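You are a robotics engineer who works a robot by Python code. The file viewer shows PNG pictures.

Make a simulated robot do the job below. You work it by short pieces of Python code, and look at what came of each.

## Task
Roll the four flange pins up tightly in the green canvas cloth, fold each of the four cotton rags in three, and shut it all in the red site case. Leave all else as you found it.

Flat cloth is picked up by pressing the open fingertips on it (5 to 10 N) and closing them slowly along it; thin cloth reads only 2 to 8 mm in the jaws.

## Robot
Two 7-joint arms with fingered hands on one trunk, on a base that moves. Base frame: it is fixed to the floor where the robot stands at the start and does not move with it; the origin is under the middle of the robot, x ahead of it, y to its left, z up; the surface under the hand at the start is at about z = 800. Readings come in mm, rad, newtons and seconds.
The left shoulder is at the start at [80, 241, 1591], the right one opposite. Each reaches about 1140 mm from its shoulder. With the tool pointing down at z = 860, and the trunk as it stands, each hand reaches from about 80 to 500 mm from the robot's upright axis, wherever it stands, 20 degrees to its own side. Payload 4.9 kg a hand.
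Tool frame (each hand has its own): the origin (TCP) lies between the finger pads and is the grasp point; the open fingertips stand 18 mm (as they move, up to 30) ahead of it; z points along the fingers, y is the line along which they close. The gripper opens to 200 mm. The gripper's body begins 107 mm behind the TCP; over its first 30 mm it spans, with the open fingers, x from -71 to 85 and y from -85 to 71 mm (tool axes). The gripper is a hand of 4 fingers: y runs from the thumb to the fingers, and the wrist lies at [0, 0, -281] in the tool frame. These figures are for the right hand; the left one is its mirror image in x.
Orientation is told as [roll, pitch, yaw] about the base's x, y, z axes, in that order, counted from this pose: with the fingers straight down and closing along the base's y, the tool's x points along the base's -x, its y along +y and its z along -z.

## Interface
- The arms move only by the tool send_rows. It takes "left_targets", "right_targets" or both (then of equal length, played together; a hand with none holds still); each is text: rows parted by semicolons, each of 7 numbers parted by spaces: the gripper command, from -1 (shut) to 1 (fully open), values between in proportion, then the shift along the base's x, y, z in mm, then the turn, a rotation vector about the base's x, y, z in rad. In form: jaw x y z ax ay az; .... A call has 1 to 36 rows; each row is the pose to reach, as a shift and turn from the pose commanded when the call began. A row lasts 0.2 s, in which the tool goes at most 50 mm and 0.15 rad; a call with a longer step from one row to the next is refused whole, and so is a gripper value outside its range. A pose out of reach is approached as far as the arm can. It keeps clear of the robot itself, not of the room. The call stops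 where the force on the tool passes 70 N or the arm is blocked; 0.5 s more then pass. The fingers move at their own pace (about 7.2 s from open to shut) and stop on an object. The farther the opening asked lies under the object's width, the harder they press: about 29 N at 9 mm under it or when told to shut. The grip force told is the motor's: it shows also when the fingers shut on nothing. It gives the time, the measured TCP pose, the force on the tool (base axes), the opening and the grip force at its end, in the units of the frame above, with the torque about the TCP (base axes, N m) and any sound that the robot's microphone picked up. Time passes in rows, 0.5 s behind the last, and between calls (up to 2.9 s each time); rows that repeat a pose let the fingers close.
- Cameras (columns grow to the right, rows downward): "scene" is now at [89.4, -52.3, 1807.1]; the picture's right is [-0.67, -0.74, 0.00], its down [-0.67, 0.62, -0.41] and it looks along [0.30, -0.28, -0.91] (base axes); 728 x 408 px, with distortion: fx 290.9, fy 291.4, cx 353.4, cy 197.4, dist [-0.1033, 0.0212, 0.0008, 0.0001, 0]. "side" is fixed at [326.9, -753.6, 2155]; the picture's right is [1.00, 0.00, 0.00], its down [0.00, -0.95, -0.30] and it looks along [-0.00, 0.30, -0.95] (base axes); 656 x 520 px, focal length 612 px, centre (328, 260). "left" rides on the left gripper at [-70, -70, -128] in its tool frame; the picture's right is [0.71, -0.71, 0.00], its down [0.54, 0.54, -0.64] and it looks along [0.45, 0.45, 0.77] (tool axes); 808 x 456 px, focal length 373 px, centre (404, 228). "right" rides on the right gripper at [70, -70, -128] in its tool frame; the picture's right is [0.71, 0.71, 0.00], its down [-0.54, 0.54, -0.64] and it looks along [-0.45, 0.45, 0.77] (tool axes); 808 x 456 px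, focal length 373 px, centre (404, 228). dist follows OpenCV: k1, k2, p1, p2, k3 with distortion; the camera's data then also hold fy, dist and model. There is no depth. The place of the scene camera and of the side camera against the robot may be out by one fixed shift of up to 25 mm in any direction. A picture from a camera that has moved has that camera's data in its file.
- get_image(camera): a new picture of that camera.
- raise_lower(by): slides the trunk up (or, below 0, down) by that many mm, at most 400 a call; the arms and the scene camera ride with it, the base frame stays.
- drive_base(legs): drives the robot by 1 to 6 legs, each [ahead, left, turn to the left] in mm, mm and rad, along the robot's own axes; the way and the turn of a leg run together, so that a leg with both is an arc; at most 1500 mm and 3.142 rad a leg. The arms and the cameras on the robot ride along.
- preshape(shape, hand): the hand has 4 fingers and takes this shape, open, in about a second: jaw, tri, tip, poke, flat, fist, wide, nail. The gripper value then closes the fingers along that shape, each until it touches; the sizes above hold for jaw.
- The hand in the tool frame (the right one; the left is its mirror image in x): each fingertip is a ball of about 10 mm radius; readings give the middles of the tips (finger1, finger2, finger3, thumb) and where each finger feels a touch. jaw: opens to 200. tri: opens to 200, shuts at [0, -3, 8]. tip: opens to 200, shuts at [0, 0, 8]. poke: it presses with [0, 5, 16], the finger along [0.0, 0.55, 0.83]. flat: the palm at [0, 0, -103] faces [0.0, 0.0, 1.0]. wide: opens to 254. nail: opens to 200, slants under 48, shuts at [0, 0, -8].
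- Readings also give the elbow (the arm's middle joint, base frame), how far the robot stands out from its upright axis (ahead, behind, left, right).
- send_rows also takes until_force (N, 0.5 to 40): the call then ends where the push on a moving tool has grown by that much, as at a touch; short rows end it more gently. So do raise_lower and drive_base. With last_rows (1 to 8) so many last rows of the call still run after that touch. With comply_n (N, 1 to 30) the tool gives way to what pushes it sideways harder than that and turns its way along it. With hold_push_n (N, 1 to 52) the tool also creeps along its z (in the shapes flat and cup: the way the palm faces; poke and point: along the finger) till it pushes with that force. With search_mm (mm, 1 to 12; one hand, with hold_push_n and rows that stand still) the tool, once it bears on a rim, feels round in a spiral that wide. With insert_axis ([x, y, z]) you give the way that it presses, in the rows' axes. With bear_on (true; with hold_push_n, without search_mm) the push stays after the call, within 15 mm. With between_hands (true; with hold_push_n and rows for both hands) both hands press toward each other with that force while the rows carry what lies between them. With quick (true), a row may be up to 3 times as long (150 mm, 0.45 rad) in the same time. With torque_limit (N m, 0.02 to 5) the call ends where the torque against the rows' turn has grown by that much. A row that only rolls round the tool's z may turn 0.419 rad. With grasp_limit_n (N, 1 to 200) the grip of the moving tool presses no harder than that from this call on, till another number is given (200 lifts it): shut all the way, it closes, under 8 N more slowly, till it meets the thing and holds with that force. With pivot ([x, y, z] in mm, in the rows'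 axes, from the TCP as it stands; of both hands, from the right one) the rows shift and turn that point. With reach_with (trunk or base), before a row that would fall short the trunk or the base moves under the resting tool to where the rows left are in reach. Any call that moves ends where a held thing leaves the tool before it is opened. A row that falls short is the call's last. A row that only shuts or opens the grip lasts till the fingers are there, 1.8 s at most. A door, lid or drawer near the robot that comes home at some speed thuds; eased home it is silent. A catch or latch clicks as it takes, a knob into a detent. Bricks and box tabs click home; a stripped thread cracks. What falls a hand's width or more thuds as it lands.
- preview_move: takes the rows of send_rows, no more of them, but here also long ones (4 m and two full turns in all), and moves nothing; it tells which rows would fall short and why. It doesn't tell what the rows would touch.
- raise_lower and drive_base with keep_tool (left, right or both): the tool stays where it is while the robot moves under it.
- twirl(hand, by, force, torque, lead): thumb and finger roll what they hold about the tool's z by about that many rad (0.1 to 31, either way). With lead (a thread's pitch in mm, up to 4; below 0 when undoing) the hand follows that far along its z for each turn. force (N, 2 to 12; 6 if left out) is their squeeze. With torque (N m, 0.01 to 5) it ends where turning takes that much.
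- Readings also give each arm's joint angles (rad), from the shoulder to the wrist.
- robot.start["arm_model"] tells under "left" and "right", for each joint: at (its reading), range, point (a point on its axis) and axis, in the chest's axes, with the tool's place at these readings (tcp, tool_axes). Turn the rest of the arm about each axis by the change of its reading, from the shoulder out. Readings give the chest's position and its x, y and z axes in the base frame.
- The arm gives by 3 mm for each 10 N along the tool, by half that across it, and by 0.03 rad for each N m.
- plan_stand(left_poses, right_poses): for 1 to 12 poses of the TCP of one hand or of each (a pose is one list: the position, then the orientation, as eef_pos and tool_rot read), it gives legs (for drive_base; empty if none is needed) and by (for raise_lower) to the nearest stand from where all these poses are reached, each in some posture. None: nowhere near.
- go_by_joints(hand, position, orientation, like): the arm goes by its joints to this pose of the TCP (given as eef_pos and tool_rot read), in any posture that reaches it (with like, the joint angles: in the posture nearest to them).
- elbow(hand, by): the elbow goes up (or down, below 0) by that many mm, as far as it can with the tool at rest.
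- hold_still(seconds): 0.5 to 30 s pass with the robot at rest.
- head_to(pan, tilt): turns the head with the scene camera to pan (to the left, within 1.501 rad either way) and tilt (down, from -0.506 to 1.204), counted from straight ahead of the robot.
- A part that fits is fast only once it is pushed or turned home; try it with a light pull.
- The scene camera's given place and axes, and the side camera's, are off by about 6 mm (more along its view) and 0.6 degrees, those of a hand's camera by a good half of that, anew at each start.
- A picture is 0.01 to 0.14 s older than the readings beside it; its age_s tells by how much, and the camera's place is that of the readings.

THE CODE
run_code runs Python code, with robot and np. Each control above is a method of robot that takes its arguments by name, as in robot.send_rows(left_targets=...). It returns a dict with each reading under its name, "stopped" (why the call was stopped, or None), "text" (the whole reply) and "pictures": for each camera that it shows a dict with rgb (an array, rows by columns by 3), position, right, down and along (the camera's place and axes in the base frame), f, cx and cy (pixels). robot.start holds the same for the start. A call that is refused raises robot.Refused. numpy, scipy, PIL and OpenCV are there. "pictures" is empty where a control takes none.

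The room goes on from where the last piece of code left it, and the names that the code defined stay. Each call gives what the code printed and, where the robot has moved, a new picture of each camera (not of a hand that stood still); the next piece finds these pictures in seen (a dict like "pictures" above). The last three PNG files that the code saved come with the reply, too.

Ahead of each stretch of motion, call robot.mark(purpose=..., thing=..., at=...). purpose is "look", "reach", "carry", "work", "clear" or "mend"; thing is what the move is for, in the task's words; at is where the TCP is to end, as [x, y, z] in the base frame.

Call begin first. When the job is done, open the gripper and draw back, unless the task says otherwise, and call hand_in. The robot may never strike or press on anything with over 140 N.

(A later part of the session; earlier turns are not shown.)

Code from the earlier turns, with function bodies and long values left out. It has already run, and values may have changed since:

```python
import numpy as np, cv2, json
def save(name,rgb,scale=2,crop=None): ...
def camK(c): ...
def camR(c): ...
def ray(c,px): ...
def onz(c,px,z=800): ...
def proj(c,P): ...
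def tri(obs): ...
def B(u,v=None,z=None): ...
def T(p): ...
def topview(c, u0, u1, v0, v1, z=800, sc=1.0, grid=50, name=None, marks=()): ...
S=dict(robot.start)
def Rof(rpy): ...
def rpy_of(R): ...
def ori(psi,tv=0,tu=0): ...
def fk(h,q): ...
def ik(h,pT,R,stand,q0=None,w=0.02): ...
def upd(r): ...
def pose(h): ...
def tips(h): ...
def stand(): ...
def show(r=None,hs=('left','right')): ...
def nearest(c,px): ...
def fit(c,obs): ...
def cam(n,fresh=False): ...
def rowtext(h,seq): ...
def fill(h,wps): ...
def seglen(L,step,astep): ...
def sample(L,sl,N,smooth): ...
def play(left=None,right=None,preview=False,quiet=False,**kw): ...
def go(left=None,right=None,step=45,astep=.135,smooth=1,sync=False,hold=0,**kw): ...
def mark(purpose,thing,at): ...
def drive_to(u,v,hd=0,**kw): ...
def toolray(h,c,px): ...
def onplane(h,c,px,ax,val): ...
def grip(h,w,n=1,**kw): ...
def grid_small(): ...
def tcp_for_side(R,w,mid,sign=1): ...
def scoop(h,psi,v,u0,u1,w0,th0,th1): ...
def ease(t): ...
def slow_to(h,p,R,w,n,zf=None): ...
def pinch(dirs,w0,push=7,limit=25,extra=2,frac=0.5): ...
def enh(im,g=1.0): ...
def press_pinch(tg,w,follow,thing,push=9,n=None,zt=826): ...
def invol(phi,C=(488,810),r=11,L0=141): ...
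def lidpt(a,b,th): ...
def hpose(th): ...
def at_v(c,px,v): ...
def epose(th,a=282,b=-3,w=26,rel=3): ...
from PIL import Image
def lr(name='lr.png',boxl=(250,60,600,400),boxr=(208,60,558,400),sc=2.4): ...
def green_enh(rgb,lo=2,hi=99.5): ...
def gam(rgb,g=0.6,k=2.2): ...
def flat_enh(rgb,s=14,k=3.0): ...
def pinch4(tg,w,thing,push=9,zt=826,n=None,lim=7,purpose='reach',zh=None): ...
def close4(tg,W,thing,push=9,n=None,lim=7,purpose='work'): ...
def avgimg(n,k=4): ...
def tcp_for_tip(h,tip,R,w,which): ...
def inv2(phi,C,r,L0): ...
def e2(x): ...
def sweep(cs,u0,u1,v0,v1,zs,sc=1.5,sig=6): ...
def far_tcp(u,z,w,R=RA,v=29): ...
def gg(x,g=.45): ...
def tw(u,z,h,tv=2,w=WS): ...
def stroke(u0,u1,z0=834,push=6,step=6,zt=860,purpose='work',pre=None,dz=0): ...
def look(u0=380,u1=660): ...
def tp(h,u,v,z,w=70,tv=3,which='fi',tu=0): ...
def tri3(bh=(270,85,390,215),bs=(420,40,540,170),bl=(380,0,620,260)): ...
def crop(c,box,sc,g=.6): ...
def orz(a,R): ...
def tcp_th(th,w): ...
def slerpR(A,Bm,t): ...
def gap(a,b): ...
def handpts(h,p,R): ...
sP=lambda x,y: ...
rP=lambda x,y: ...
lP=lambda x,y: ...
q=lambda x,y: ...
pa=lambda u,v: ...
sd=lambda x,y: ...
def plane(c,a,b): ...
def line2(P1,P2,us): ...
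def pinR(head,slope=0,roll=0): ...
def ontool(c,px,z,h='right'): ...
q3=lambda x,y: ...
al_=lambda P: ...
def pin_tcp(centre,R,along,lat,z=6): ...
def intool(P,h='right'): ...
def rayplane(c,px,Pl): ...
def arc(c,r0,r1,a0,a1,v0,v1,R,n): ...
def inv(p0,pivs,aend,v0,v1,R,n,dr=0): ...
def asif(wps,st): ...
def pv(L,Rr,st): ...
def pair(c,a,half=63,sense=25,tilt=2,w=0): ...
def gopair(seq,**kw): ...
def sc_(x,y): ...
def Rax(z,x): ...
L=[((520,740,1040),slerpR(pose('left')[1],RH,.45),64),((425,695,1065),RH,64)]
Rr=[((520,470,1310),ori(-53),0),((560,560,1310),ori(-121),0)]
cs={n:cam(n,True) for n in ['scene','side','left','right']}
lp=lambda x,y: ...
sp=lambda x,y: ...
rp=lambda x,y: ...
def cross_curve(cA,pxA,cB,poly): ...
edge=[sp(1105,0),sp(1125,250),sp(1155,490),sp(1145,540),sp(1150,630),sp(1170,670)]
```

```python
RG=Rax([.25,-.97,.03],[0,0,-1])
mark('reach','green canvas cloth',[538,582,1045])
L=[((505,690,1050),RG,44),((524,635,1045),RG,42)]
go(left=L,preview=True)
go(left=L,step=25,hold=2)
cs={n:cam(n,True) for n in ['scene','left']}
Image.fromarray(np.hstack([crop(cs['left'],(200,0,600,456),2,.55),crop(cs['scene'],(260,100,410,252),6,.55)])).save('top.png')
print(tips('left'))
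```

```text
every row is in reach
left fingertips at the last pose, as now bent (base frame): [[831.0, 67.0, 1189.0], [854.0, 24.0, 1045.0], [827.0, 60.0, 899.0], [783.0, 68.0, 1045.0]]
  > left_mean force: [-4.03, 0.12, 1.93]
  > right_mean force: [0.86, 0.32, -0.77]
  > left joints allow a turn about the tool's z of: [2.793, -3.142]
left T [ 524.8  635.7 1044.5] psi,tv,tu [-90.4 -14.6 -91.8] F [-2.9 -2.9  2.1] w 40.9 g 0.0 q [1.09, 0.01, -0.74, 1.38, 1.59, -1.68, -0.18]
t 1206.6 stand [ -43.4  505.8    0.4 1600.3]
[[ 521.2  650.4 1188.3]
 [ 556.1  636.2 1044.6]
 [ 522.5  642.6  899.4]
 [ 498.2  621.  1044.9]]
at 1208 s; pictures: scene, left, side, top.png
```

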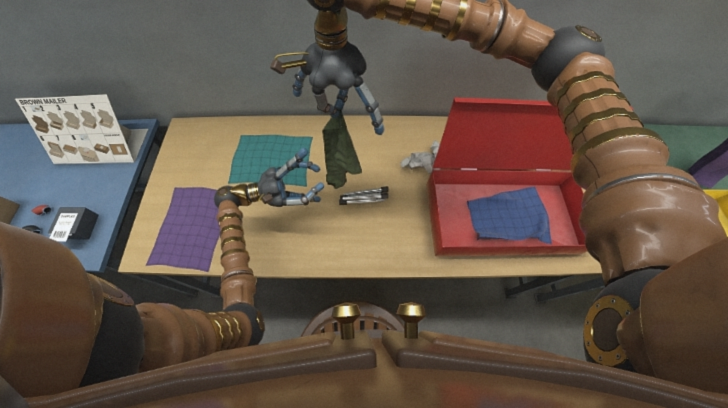

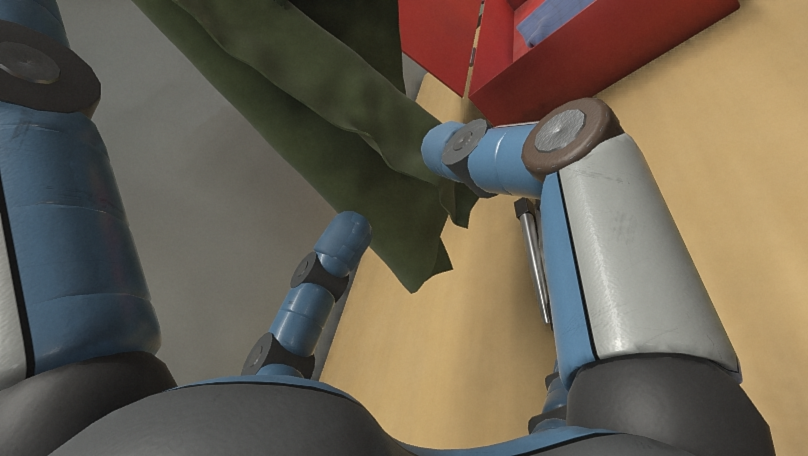

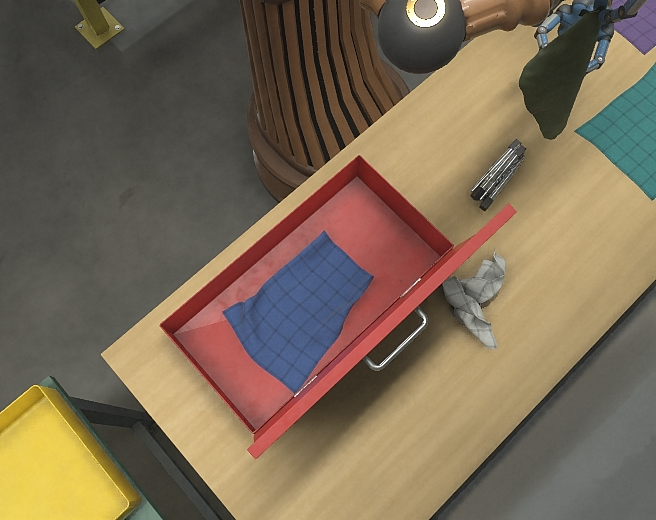

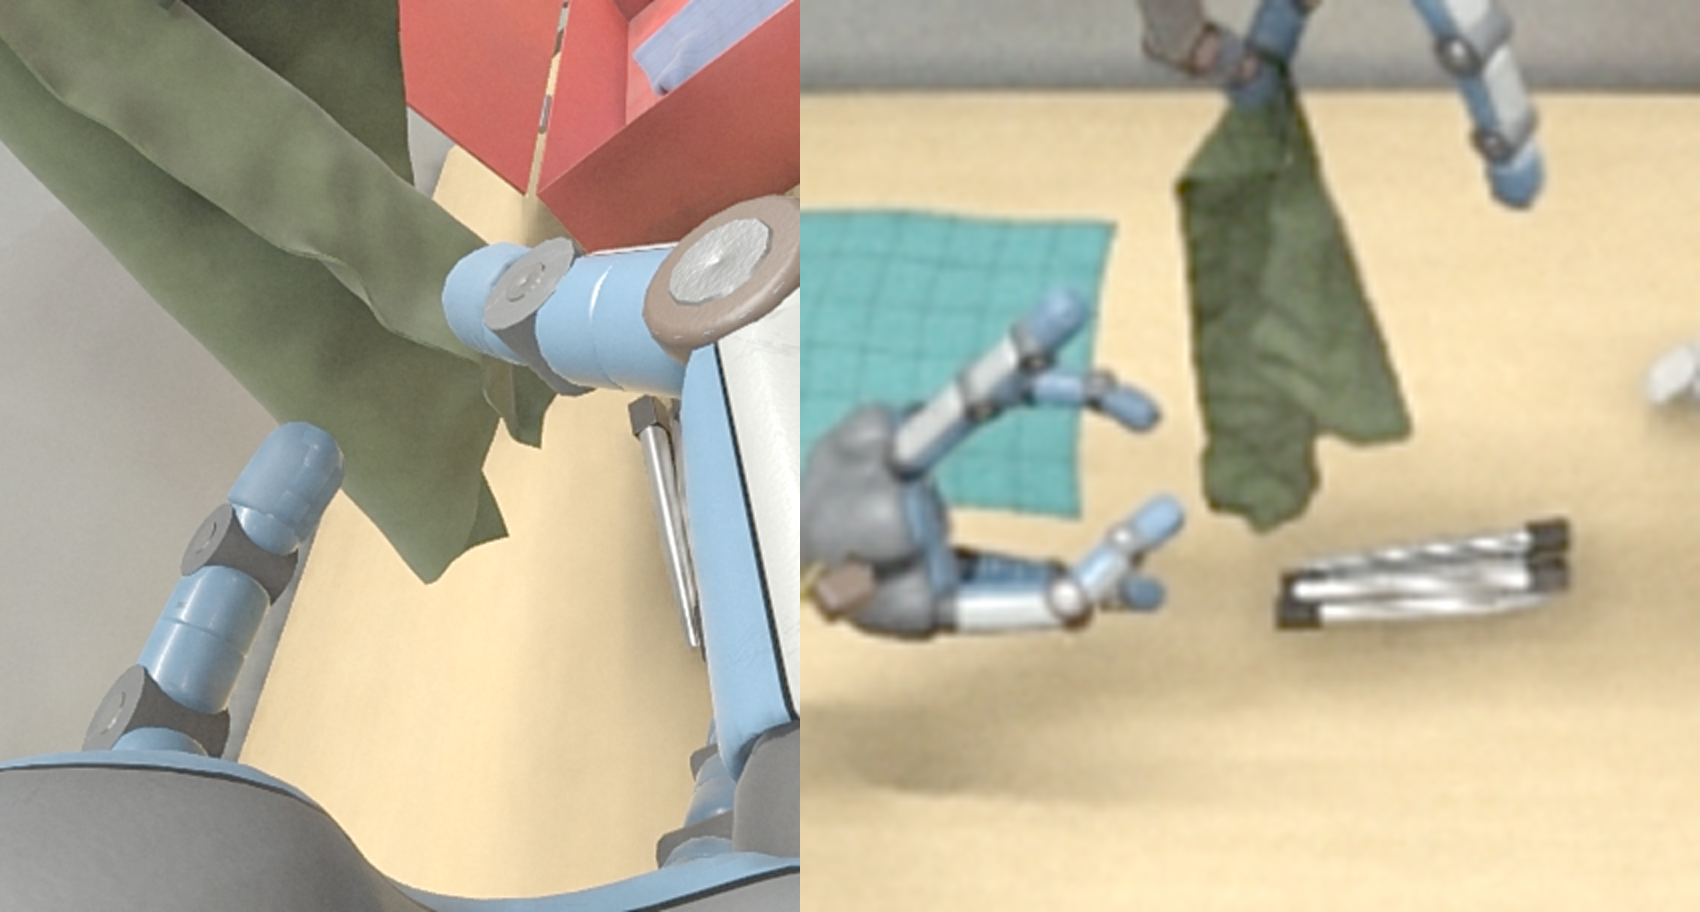

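```python
print(proj(cs['left'],B(np.array([[532.8,595.4,1071.2],[538.9,596.6,1049.4],[525.2,599.1,1024.1],[528,598,995]]))))
mark('work','green canvas cloth',[537,583,1043])
go(left=[((537,583,1043),RG,42)],step=14,quiet=True)
play(left=[(np.array([537,583,1043.]),RG,0)]*9,grasp_limit_n=10)
print(S['left_fingertips'])
```

```text
[[368.8 130.4]
 [392.3 166.3]
 [443.6 187.6]
 [474.5 220. ]]
  > left_mean force: [-3.62, -1.11, 1.39]
  > right_mean force: [0.82, 0.34, -0.75]
  > left joints allow a turn about the tool's z of: [2.793, -3.142]
left T [ 537.1  583.3 1042.9] psi,tv,tu [-90.4 -14.6 -91.8] F [-1.7 -3.4  1.4] w 0.0 g 10.2 q [1.02, -0.0, -0.78, 1.39, 1.6, -1.57, -0.19]
t 1213.8 stand [ -43.4  505.8    0.4 1600.3]
[[-126.0, -0.4, 2.9], [0.8, 13.8, 11.2], [113.9, 0.2, 5.6], [-0.3, -5.0, 10.7]]
at 1214 s; pictures: scene, left, side
```

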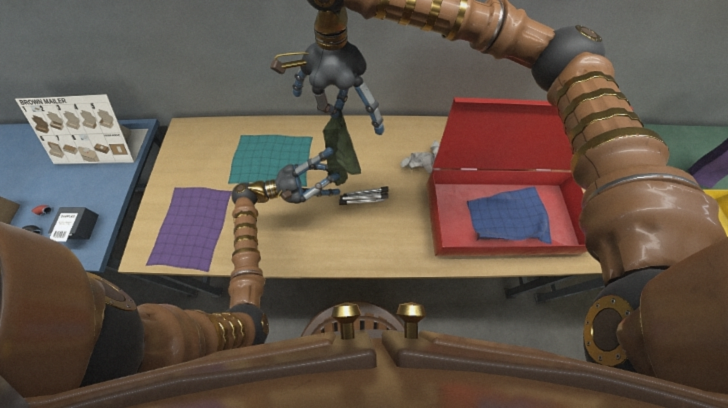

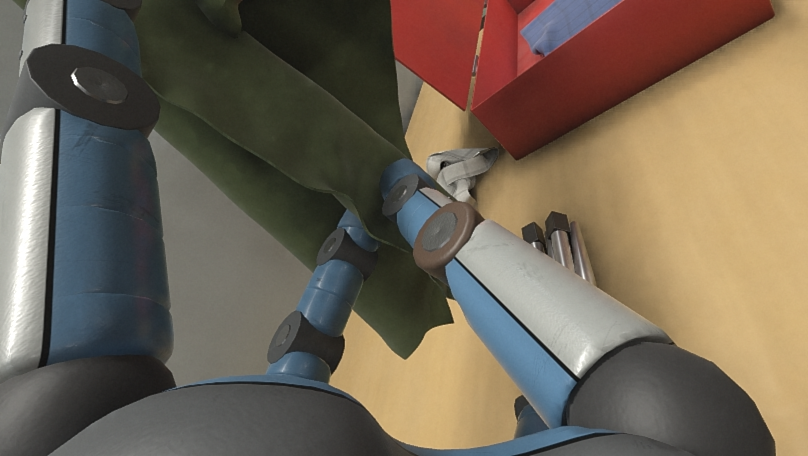

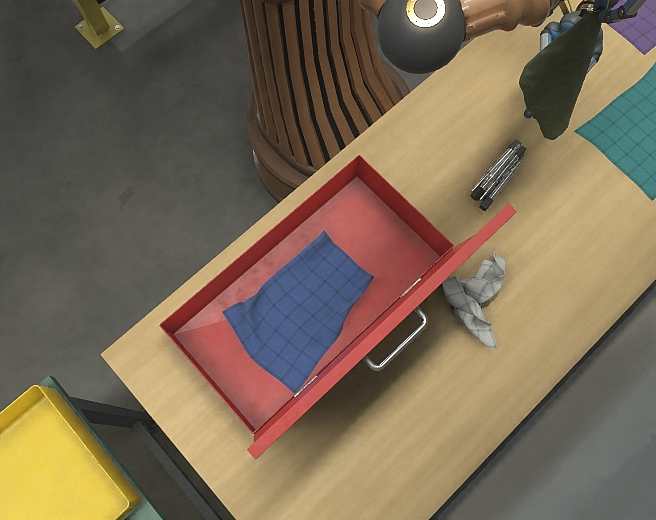

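```python
pr,Rr0=pose('right');pr=T(pr);pl,Rl0=pose('left');pl=T(pl)
print(np.linalg.norm(tips('left')[[1,3]].mean(0)-tips('right')[[1,3]].mean(0)))
L=[];Rr=[]
for t in np.linspace(0,1,9)[1:]:
    a=np.radians(5+85*t);q=pr+(np.array([500,390,1200])-pr)*t
    Rr.append((q,slerpR(Rr0,ori(-102),t),0))
    L.append((q+np.array([-22*(1-t),252*np.sin(a),-(252+8*(1-t))*np.cos(a)]),slerpR(Rl0,ori(-102),t),0))
print([round(gap(a,b)) for a,b in zip(L,Rr)])
go(left=L,right=Rr,sync=True,preview=True)
```

```text
259.91222658794413
[125, 120, 100, 82, 68, 60, 55, 53]
every row is in reach
left fingertips at the last pose, as now bent (base frame): [[702.0, 10.0, 1198.0], [817.0, 64.0, 1189.0], [909.0, 135.0, 1194.0], [808.0, 79.0, 1189.0]]
right fingertips at the last pose, as now bent (base frame): [[725.0, -38.0, 1194.0], [634.0, -106.0, 1191.0], [527.0, -158.0, 1194.0], [622.0, -92.0, 1192.0]]
at 1218 s; pictures: scene, side
```

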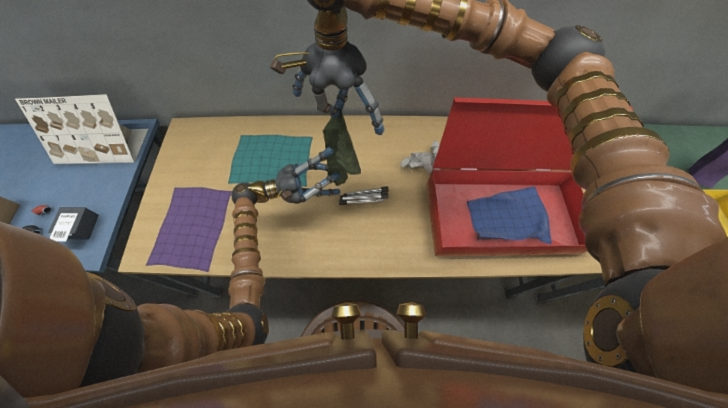

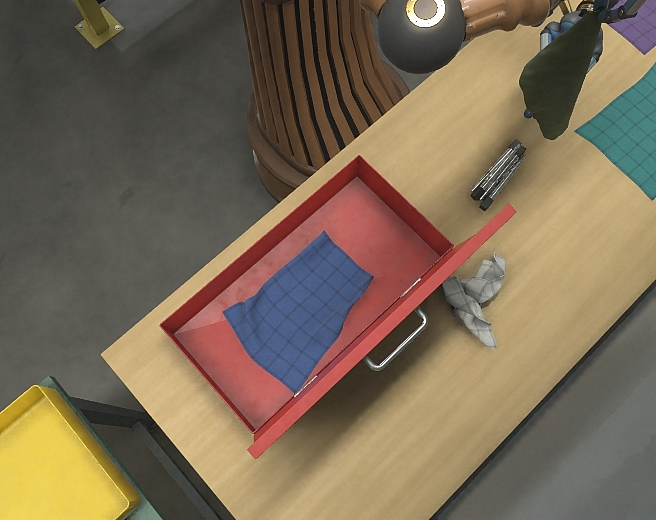

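```python
mark('carry','green canvas cloth',[500,642,1200])
go(left=L,right=Rr,sync=True,step=25,astep=.1,hold=3)
print(S['left_fingertips'],S['right_fingertips'],T(S['left_elbow']))
```

```text
> left_mean force: [-0.56, 0.85, 0.1]
  > right_mean force: [0.84, -0.03, -0.65]
  > left joints allow a turn about the tool's z of: [4.189, -1.92]
  > right joints allow a turn about the tool's z of: [1.571, -4.538]
left T [ 499.8  641.7 1200. ] psi,tv,tu [-101.8    0.3    0.1] F [-0.9  0.3 -0.1] w 0.0 g 10.1 q [0.81, 0.89, -1.43, 2.14, 1.03, -2.02, 0.95]
right T [ 500.   389.5 1200. ] psi,tv,tu [-102.1    0.1    0. ] F [ 0.3  0.5 -0.2] w 0.0 g 22.6 q [0.79, 1.28, -1.68, 2.14, 1.27, -1.63, 1.58]
t 1223.0 stand [ -43.4  505.8    0.4 1600.6]
[[-126.4, -0.3, 2.6], [0.8, 13.8, 11.2], [113.9, 0.2, 5.6], [-0.3, -5.0, 10.7]] [[115.9, -0.2, 6.5], [3.4, 10.6, 9.0], [-115.9, 0.0, 6.1], [-0.4, -6.8, 7.9]] [ 307.5  976.  1325. ]
at 1223 s; pictures: scene, right, left, side
```

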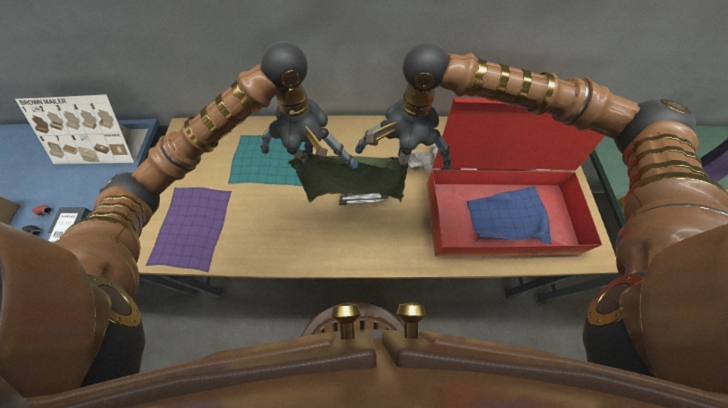

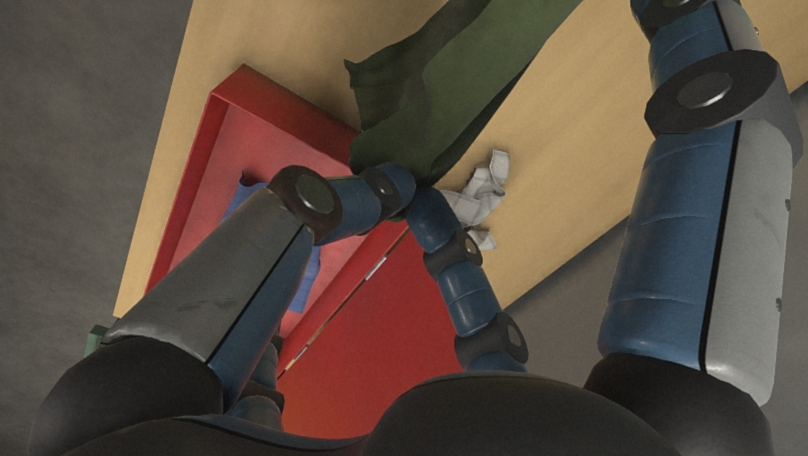

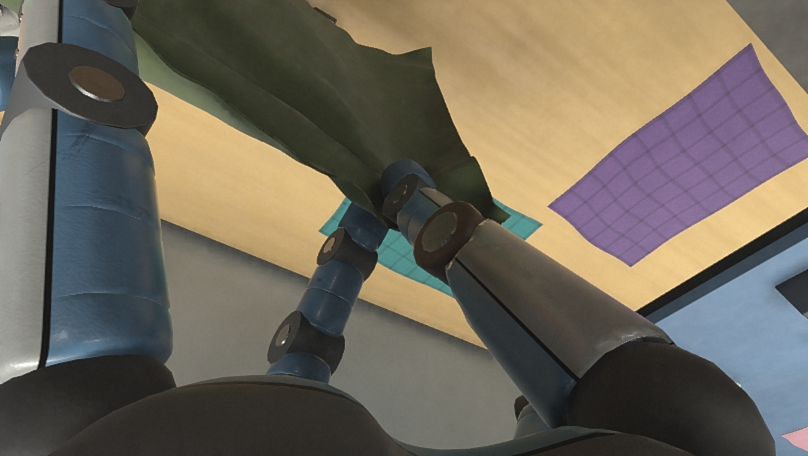

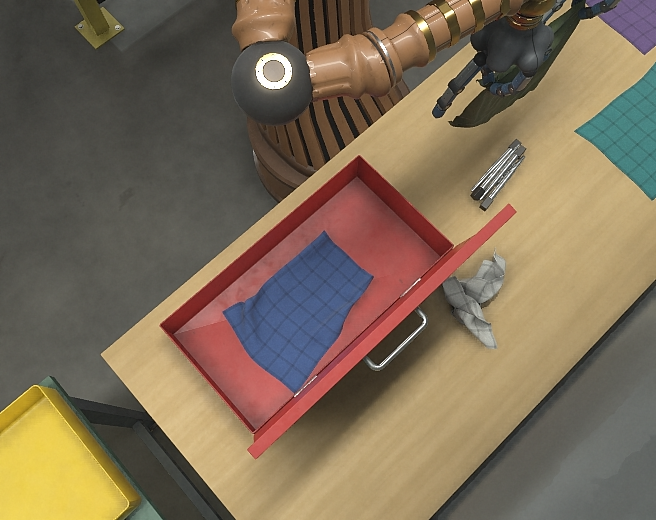

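```python
mark('carry','green canvas cloth',[608,64,1055])
drive_to(-44,-75,0)
def o2(psi,tv): return ori(psi,tv,0)
L=[((540,64,1130),o2(-99,-15),0),((606,63,1062),o2(-97,-33),0)]
Rr=[((540,-194,1105),o2(-99,-15),0),((606,-195,1022),o2(-97,-33),0)]
L2=[((590,63,1030),o2(-98,-28),0),((500,65,945),o2(-104,0),0),((430,66,875),o2(-110,20),0),((410,67,850),o2(-110,22),0)]
R2=[((592,-195,990),o2(-98,-28),0),((515,-197,915),o2(-104,-8),0),((458,-198,855),o2(-110,3),0),((441,-198,833),o2(-110,4),0)]
go(left=L+L2,right=Rr+R2,sync=True,preview=True)
print([round(gap(a,b)) for a,b in zip(L+L2,Rr+R2)])
```

```text
left T [ 502.3   60.3 1200.1] psi,tv,tu [-102.2    0.2   -0.1] F [-1.4  0.7 -1.5] w 0.0 g 10.3 q [0.81, 0.89, -1.43, 2.14, 1.03, -2.02, 0.94]
right T [ 500.2 -191.5 1200.1] psi,tv,tu [-102.4    0.1   -0.1] F [-0.   0.6 -1.1] w 0.0 g 22.3 q [0.79, 1.28, -1.68, 2.14, 1.27, -1.63, 1.58]
t 1227.7 stand [ -37.8  -73.    -0.2 1600.6]
every row is in reach
left fingertips at the last pose, as now bent (base frame): [[215.0, -305.0, 864.0], [331.0, -262.0, 834.0], [431.0, -204.0, 830.0], [324.0, -246.0, 841.0]]
right fingertips at the last pose, as now bent (base frame): [[263.0, -412.0, 824.0], [163.0, -466.0, 823.0], [50.0, -503.0, 829.0], [153.0, -451.0, 825.0]]
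[37, 20, 25, 72, 106, 108]
at 1228 s; pictures: scene, right, left, side
```

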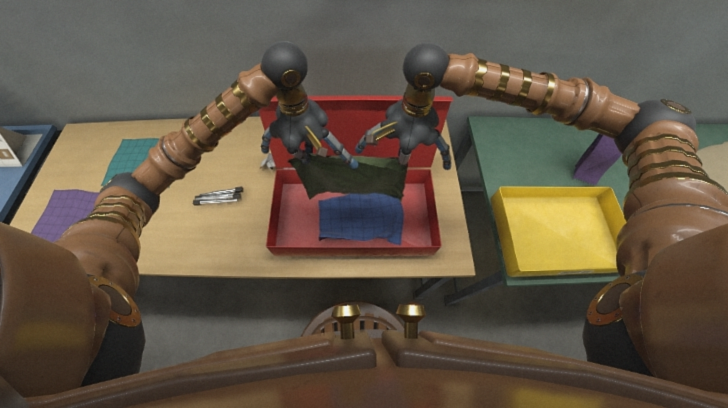

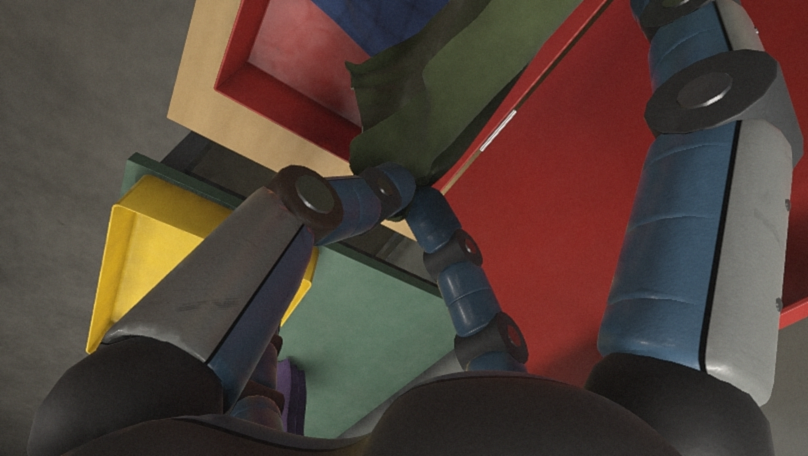

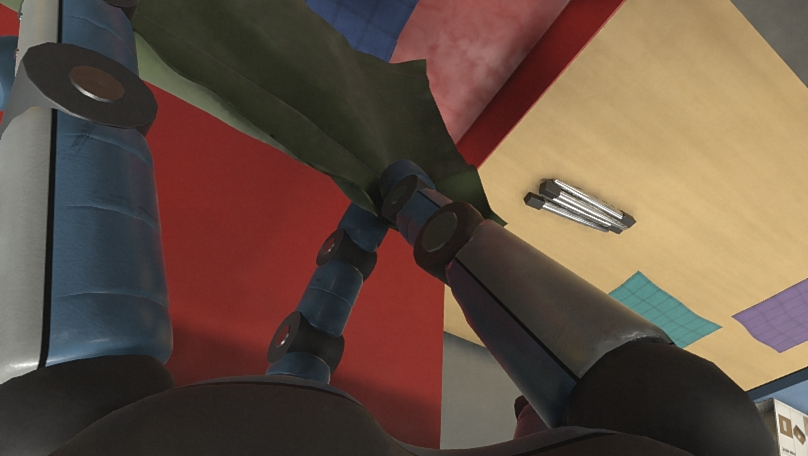

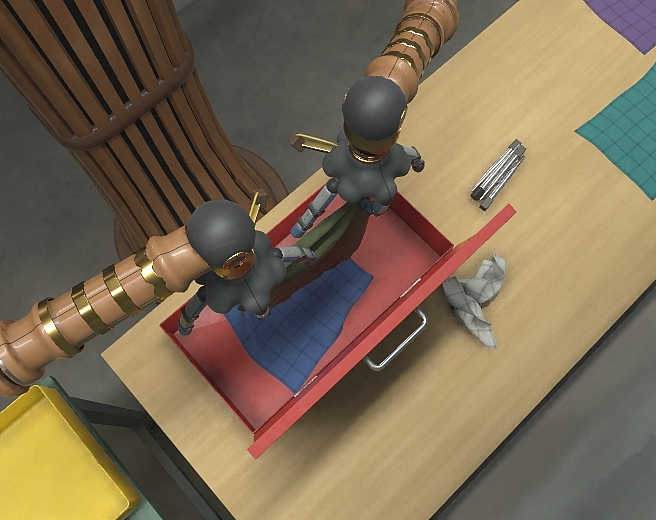

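```python
cs={n:cam(n,True) for n in ['scene','left','right']}
Image.fromarray(crop(cs['scene'],(280,140,420,220),10,.5)).save('top.png')
for o in [[(cs['left'],(427,60)),(cs['scene'],(310.5,201.5))],[(cs['right'],(345,60)),(cs['scene'],(402.5,200.5))],[(cs['left'],(508,223)),(cs['scene'],(288,161))]]:
    p,e=tri(o);print(T(p),e)
print(tips('left')[[1,3]].mean(0),tips('right')[[1,3]].mean(0))
```

```text
[499.2  82.1 930.3] [1.5, 1.5]
[ 455.6 -212.1 1023.8] [4.9, 4.9]
[ 484.9  103.  1195.9] [1.1, 1.1]
[ 506.8   59.4 1188.6] [ 502.3 -190.5 1191.6]
at 1233 s; pictures: top.png
```

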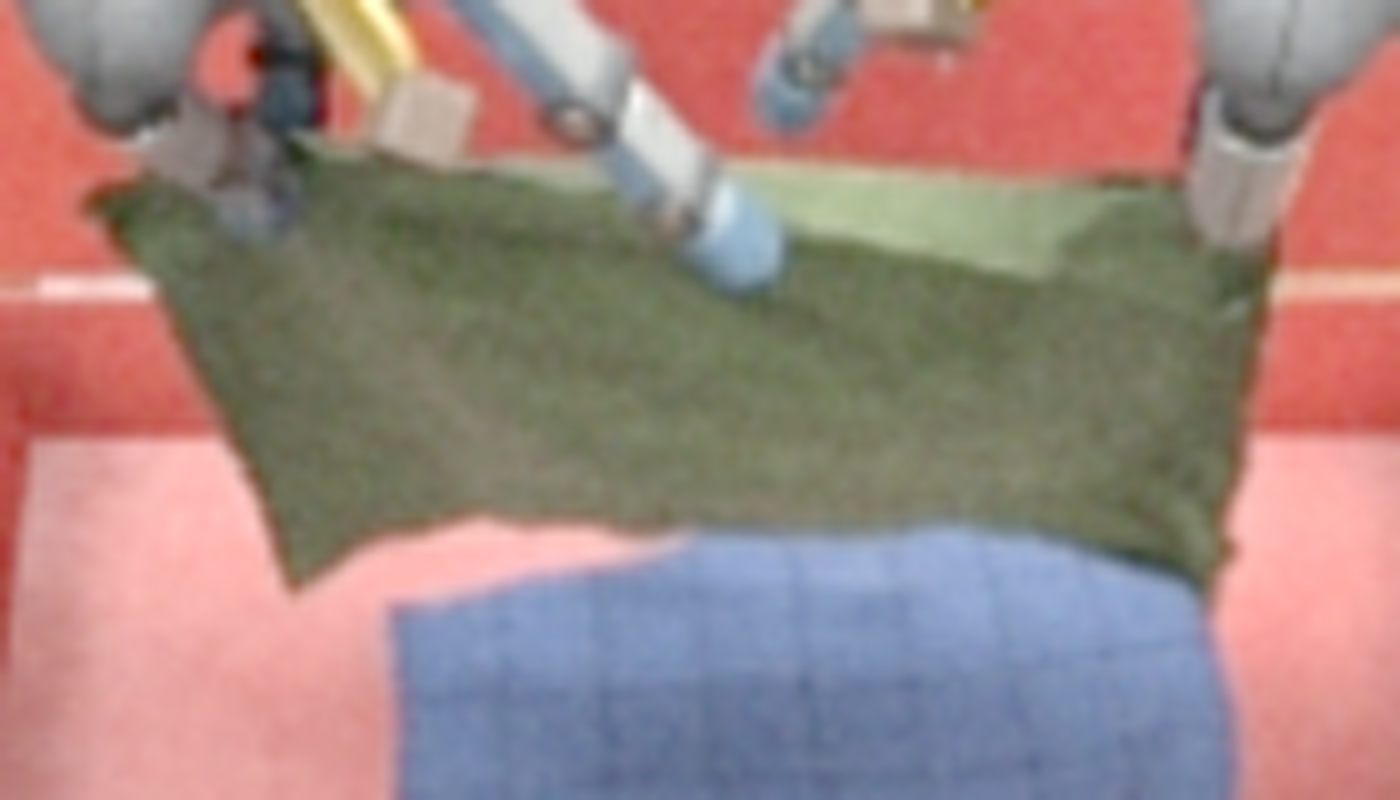

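```python
L=[((550,62,1140),o2(-102,-16),0),((620,60,1072),o2(-102,-35),0)]
Rr=[((545,-192,1090),o2(-102,-16),0),((610,-193,1003),o2(-102,-35),0)]
print([round(gap(a,b)) for a,b in zip(L,Rr)])
go(left=L,right=Rr,sync=True,step=22,smooth=2,hold=4)
cs={n:cam(n,True) for n in ['scene','left','right']}
Image.fromarray(np.vstack([crop(cs['scene'],(250,140,452,254),8,.5),np.hstack([gg(cs['left']['rgb'],.5),gg(cs['right']['rgb'],.5)])])).save('top.png')
```

```text
[36, 17]
  > left_mean force: [-2.84, 0.48, -0.16]
  > right_mean force: [3.4, 1.36, 0.57]
  > left joints allow a turn about the tool's z of: [5.061, -2.967]
  > right joints allow a turn about the tool's z of: [2.269, -5.411]
left T [ 619.5   57.7 1072.1] psi,tv,tu [-102.1  -34.8   -0.2] F [-2.3 -1.8 -0.1] w 0.0 g 10.1 q [0.96, 0.92, -1.92, 2.04, 0.28, -1.38, 1.02]
right T [ 610.1 -194.8 1003.2] psi,tv,tu [-101.9  -35.1    0.2] F [1.4 3.6 0.7] w 0.0 g 22.0 q [0.84, 1.05, -2.11, 1.93, 0.24, -1.23, 1.72]
t 1239.6 stand [ -37.7  -73.2   -0.2 1600.4]
at 1240 s; pictures: scene, right, left, side, top.png
```

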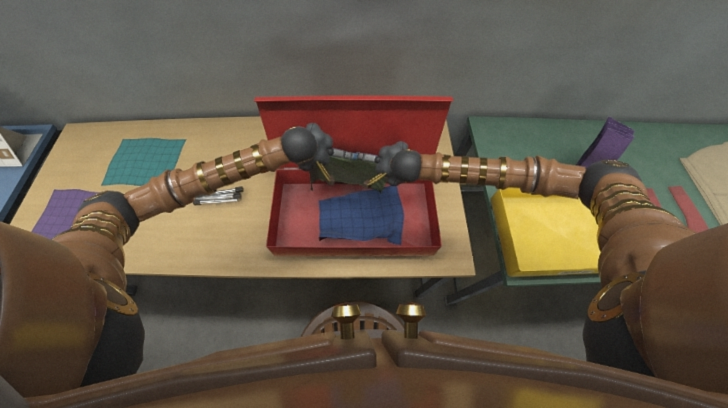

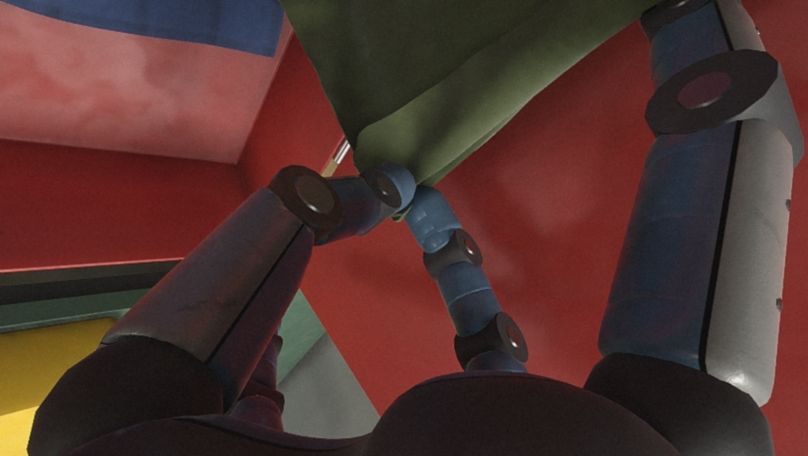

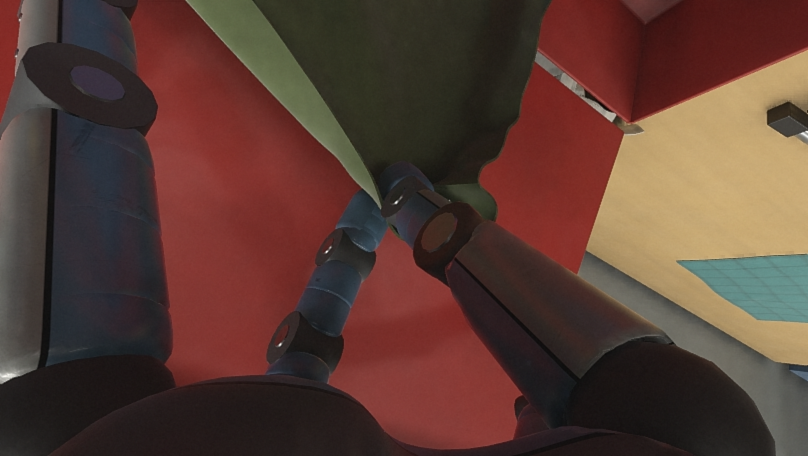

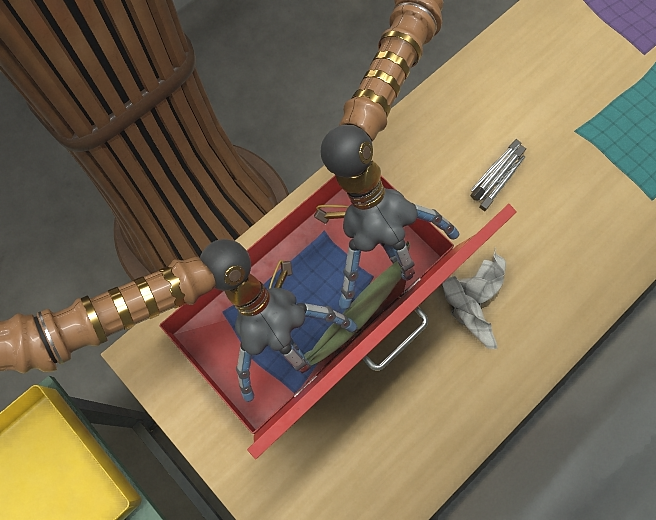

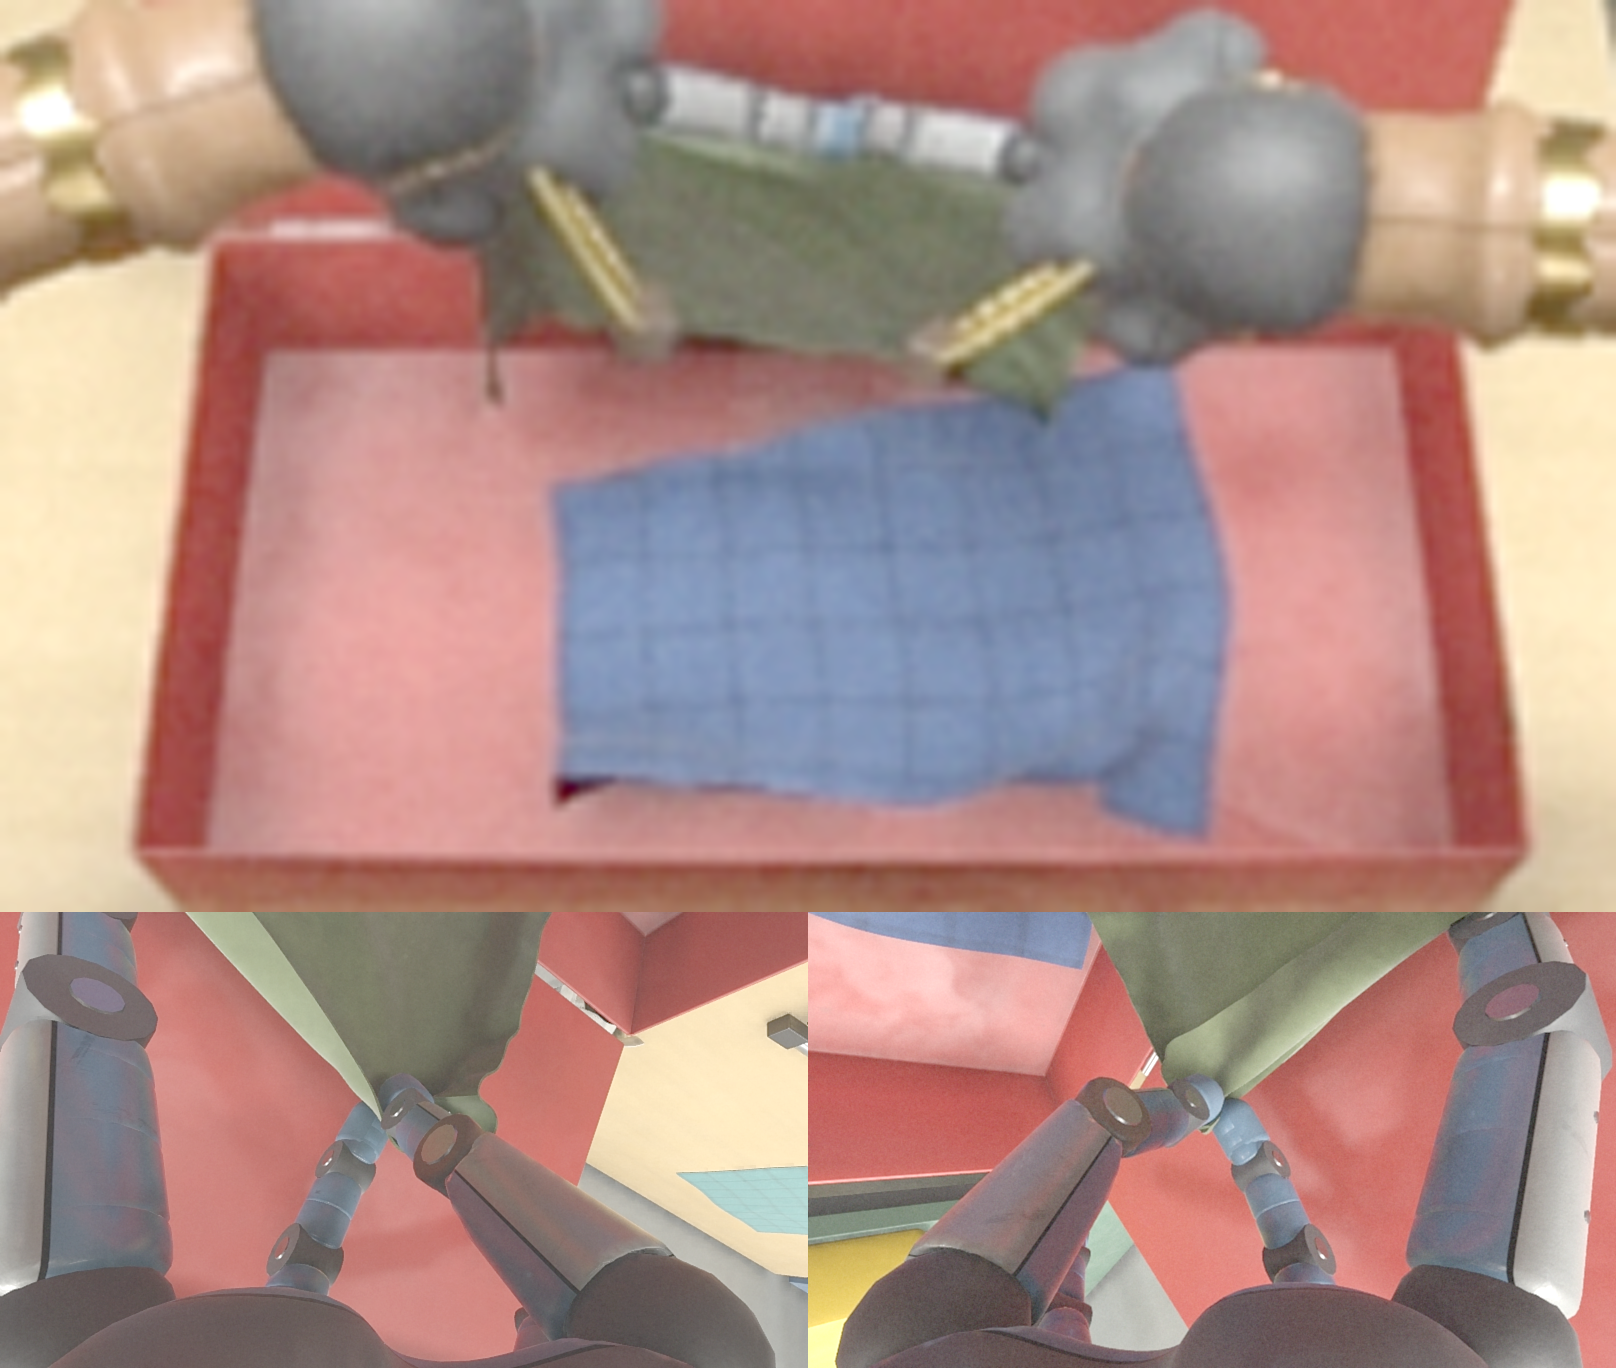

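```python
L=[((612,60,1045),o2(-103,-33),0),((585,61,1022),o2(-104,-26),0),((550,62,995),o2(-105,-16),0),((500,63,945),o2(-107,2),0)]
Rr=[((604,-193,978),o2(-103,-33),0),((580,-193,956),o2(-104,-26),0),((550,-194,932),o2(-105,-18),0),((510,-195,892),o2(-107,-8),0)]
print([round(gap(a,b)) for a,b in zip(L,Rr)])
go(left=L,right=Rr,sync=True,step=14,astep=.09,hold=2)
cs={n:cam(n,True) for n in ['scene','left','right']}
Image.fromarray(np.vstack([crop(cs['scene'],(250,140,452,254),8,.5),np.hstack([gg(cs['left']['rgb'],.5),gg(cs['right']['rgb'],.5)])])).save('top.png')
```

```text
[21, 33, 50, 79]
  > left_mean force: [-1.67, 0.99, -0.18]
  > right_mean force: [1.71, 0.59, -0.75]
  > left joints allow a turn about the tool's z of: [4.189, -2.967]
  > right joints allow a turn about the tool's z of: [2.269, -5.061]
left T [500.1  63.5 945.1] psi,tv,tu [-106.8    1.5    0. ] F [-2.1 -1.2  0.3] w 0.0 g 10.5 q [0.89, 0.89, -1.92, 1.79, 0.85, -1.46, 0.78]
right T [ 509.6 -194.9  891.7] psi,tv,tu [-107.1   -7.8   -0. ] F [ 0.2  1.8 -0.7] w 0.0 g 22.5 q [0.81, 0.97, -2.11, 1.75, 0.7, -1.21, 1.58]
t 1243.2 stand [ -37.7  -73.2   -0.2 1600.2]
at 1243 s; pictures: scene, right, left, side, top.png
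```

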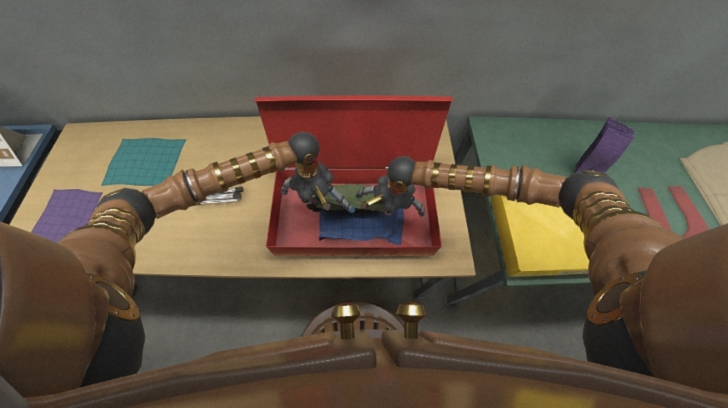

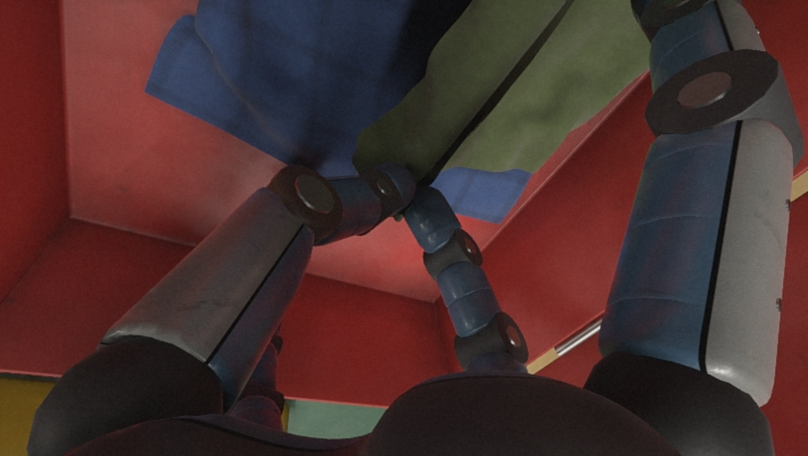

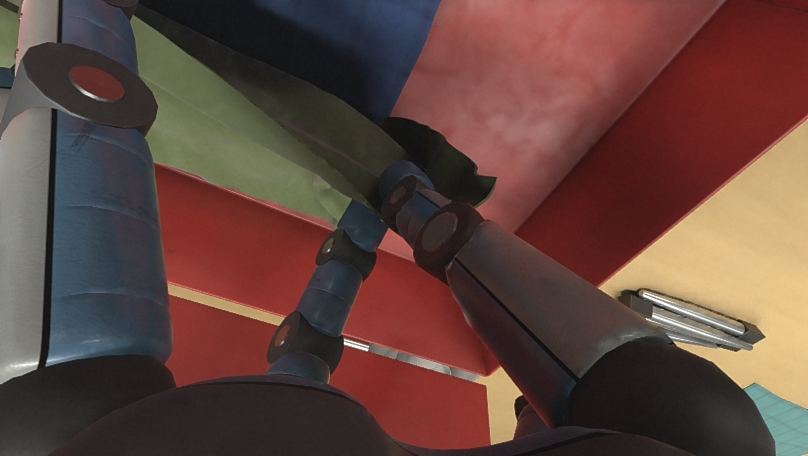

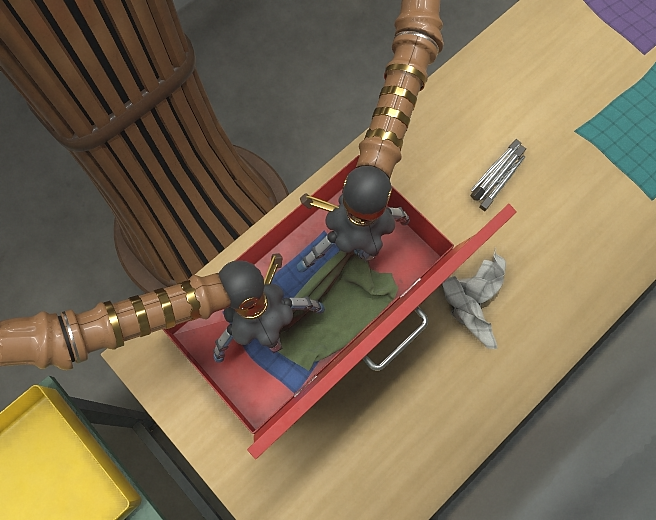

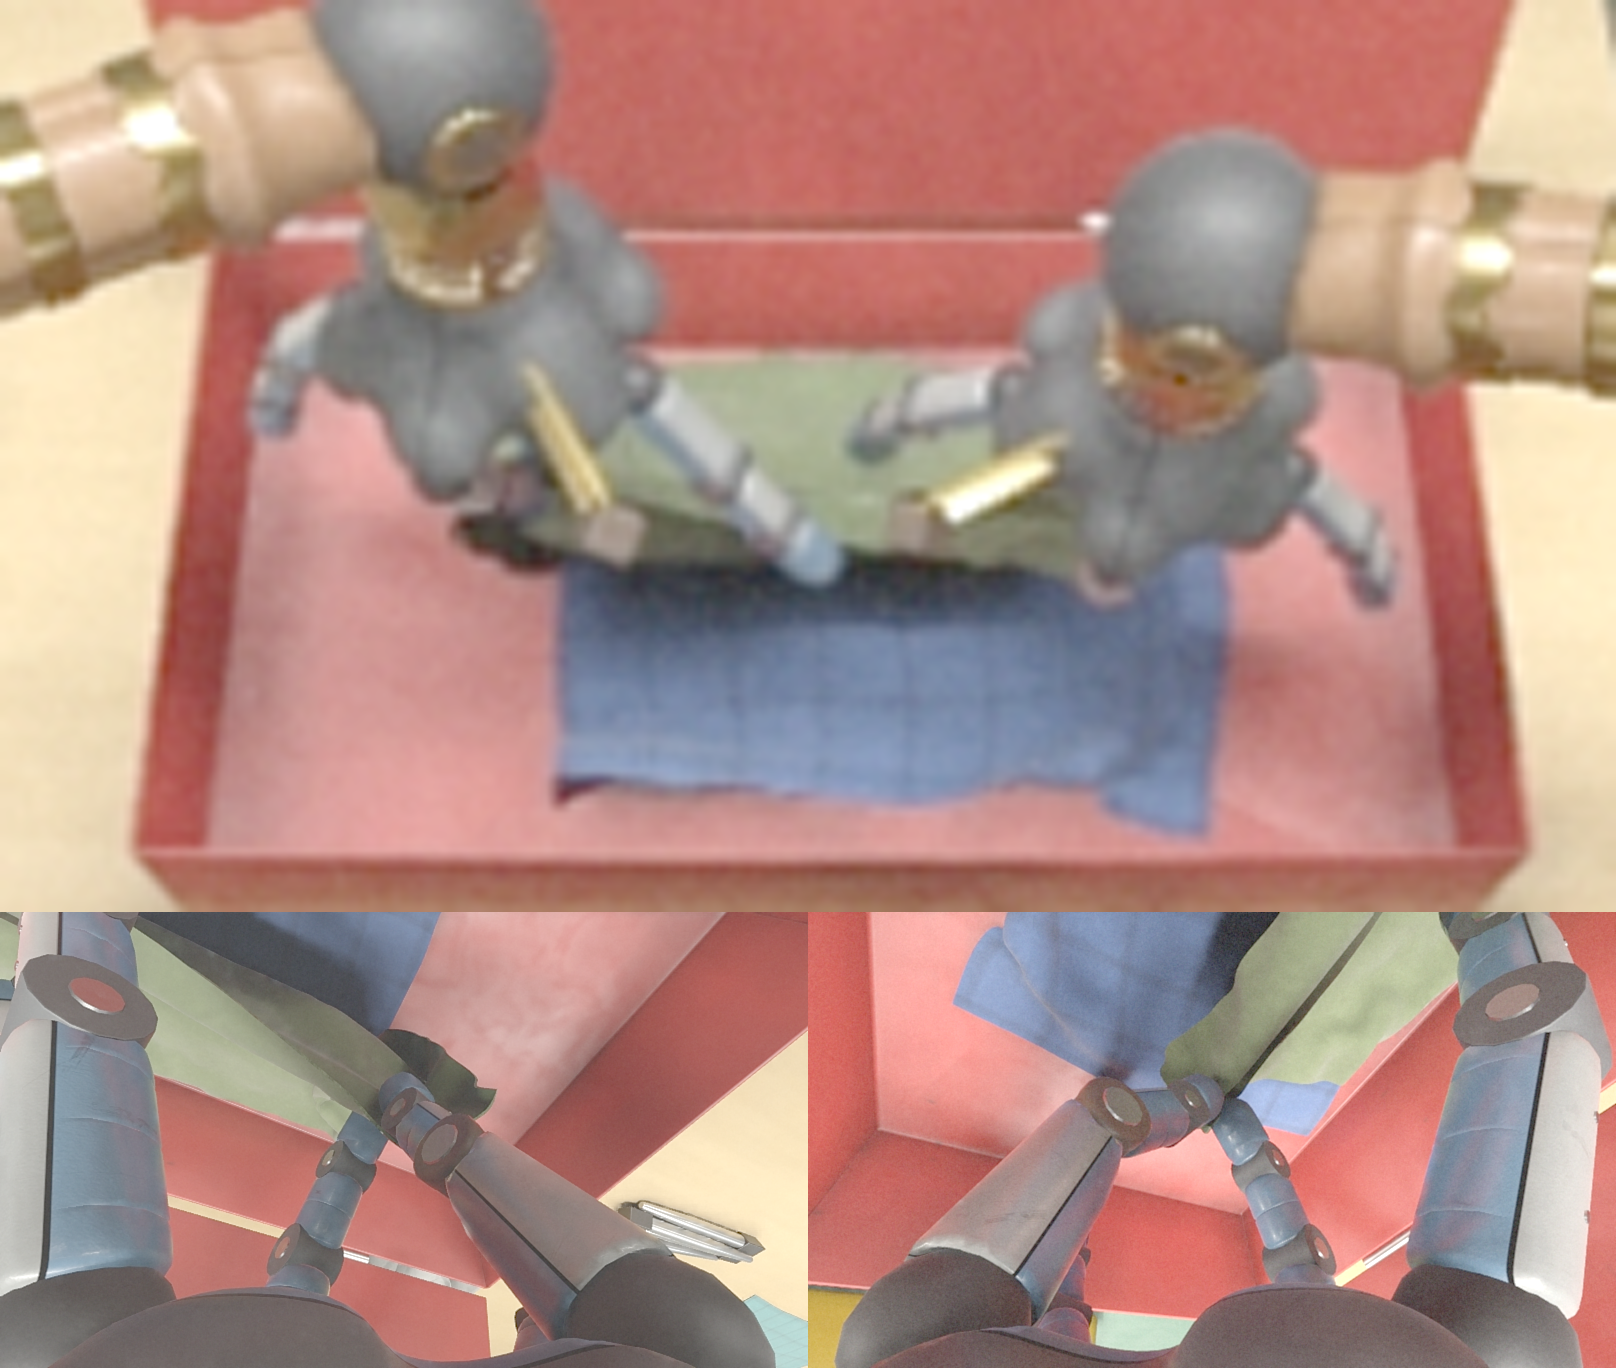

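```python
cs={n:avgimg(n,3) for n in ['side','left','right']}
Image.fromarray(np.hstack([gg(topview(cs['side'],440,660,-280,160,z=808,sc=2.2,grid=20),.6),gg(topview(cs['left'],440,660,-260,160,z=808,sc=2.2,grid=20),.6)])).save('top.png')
Image.fromarray(crop(cs['side'],(260,230,430,390),6,.5)).save('hands.png')
```

```text
at 1243 s; pictures: top.png, hands.png
```

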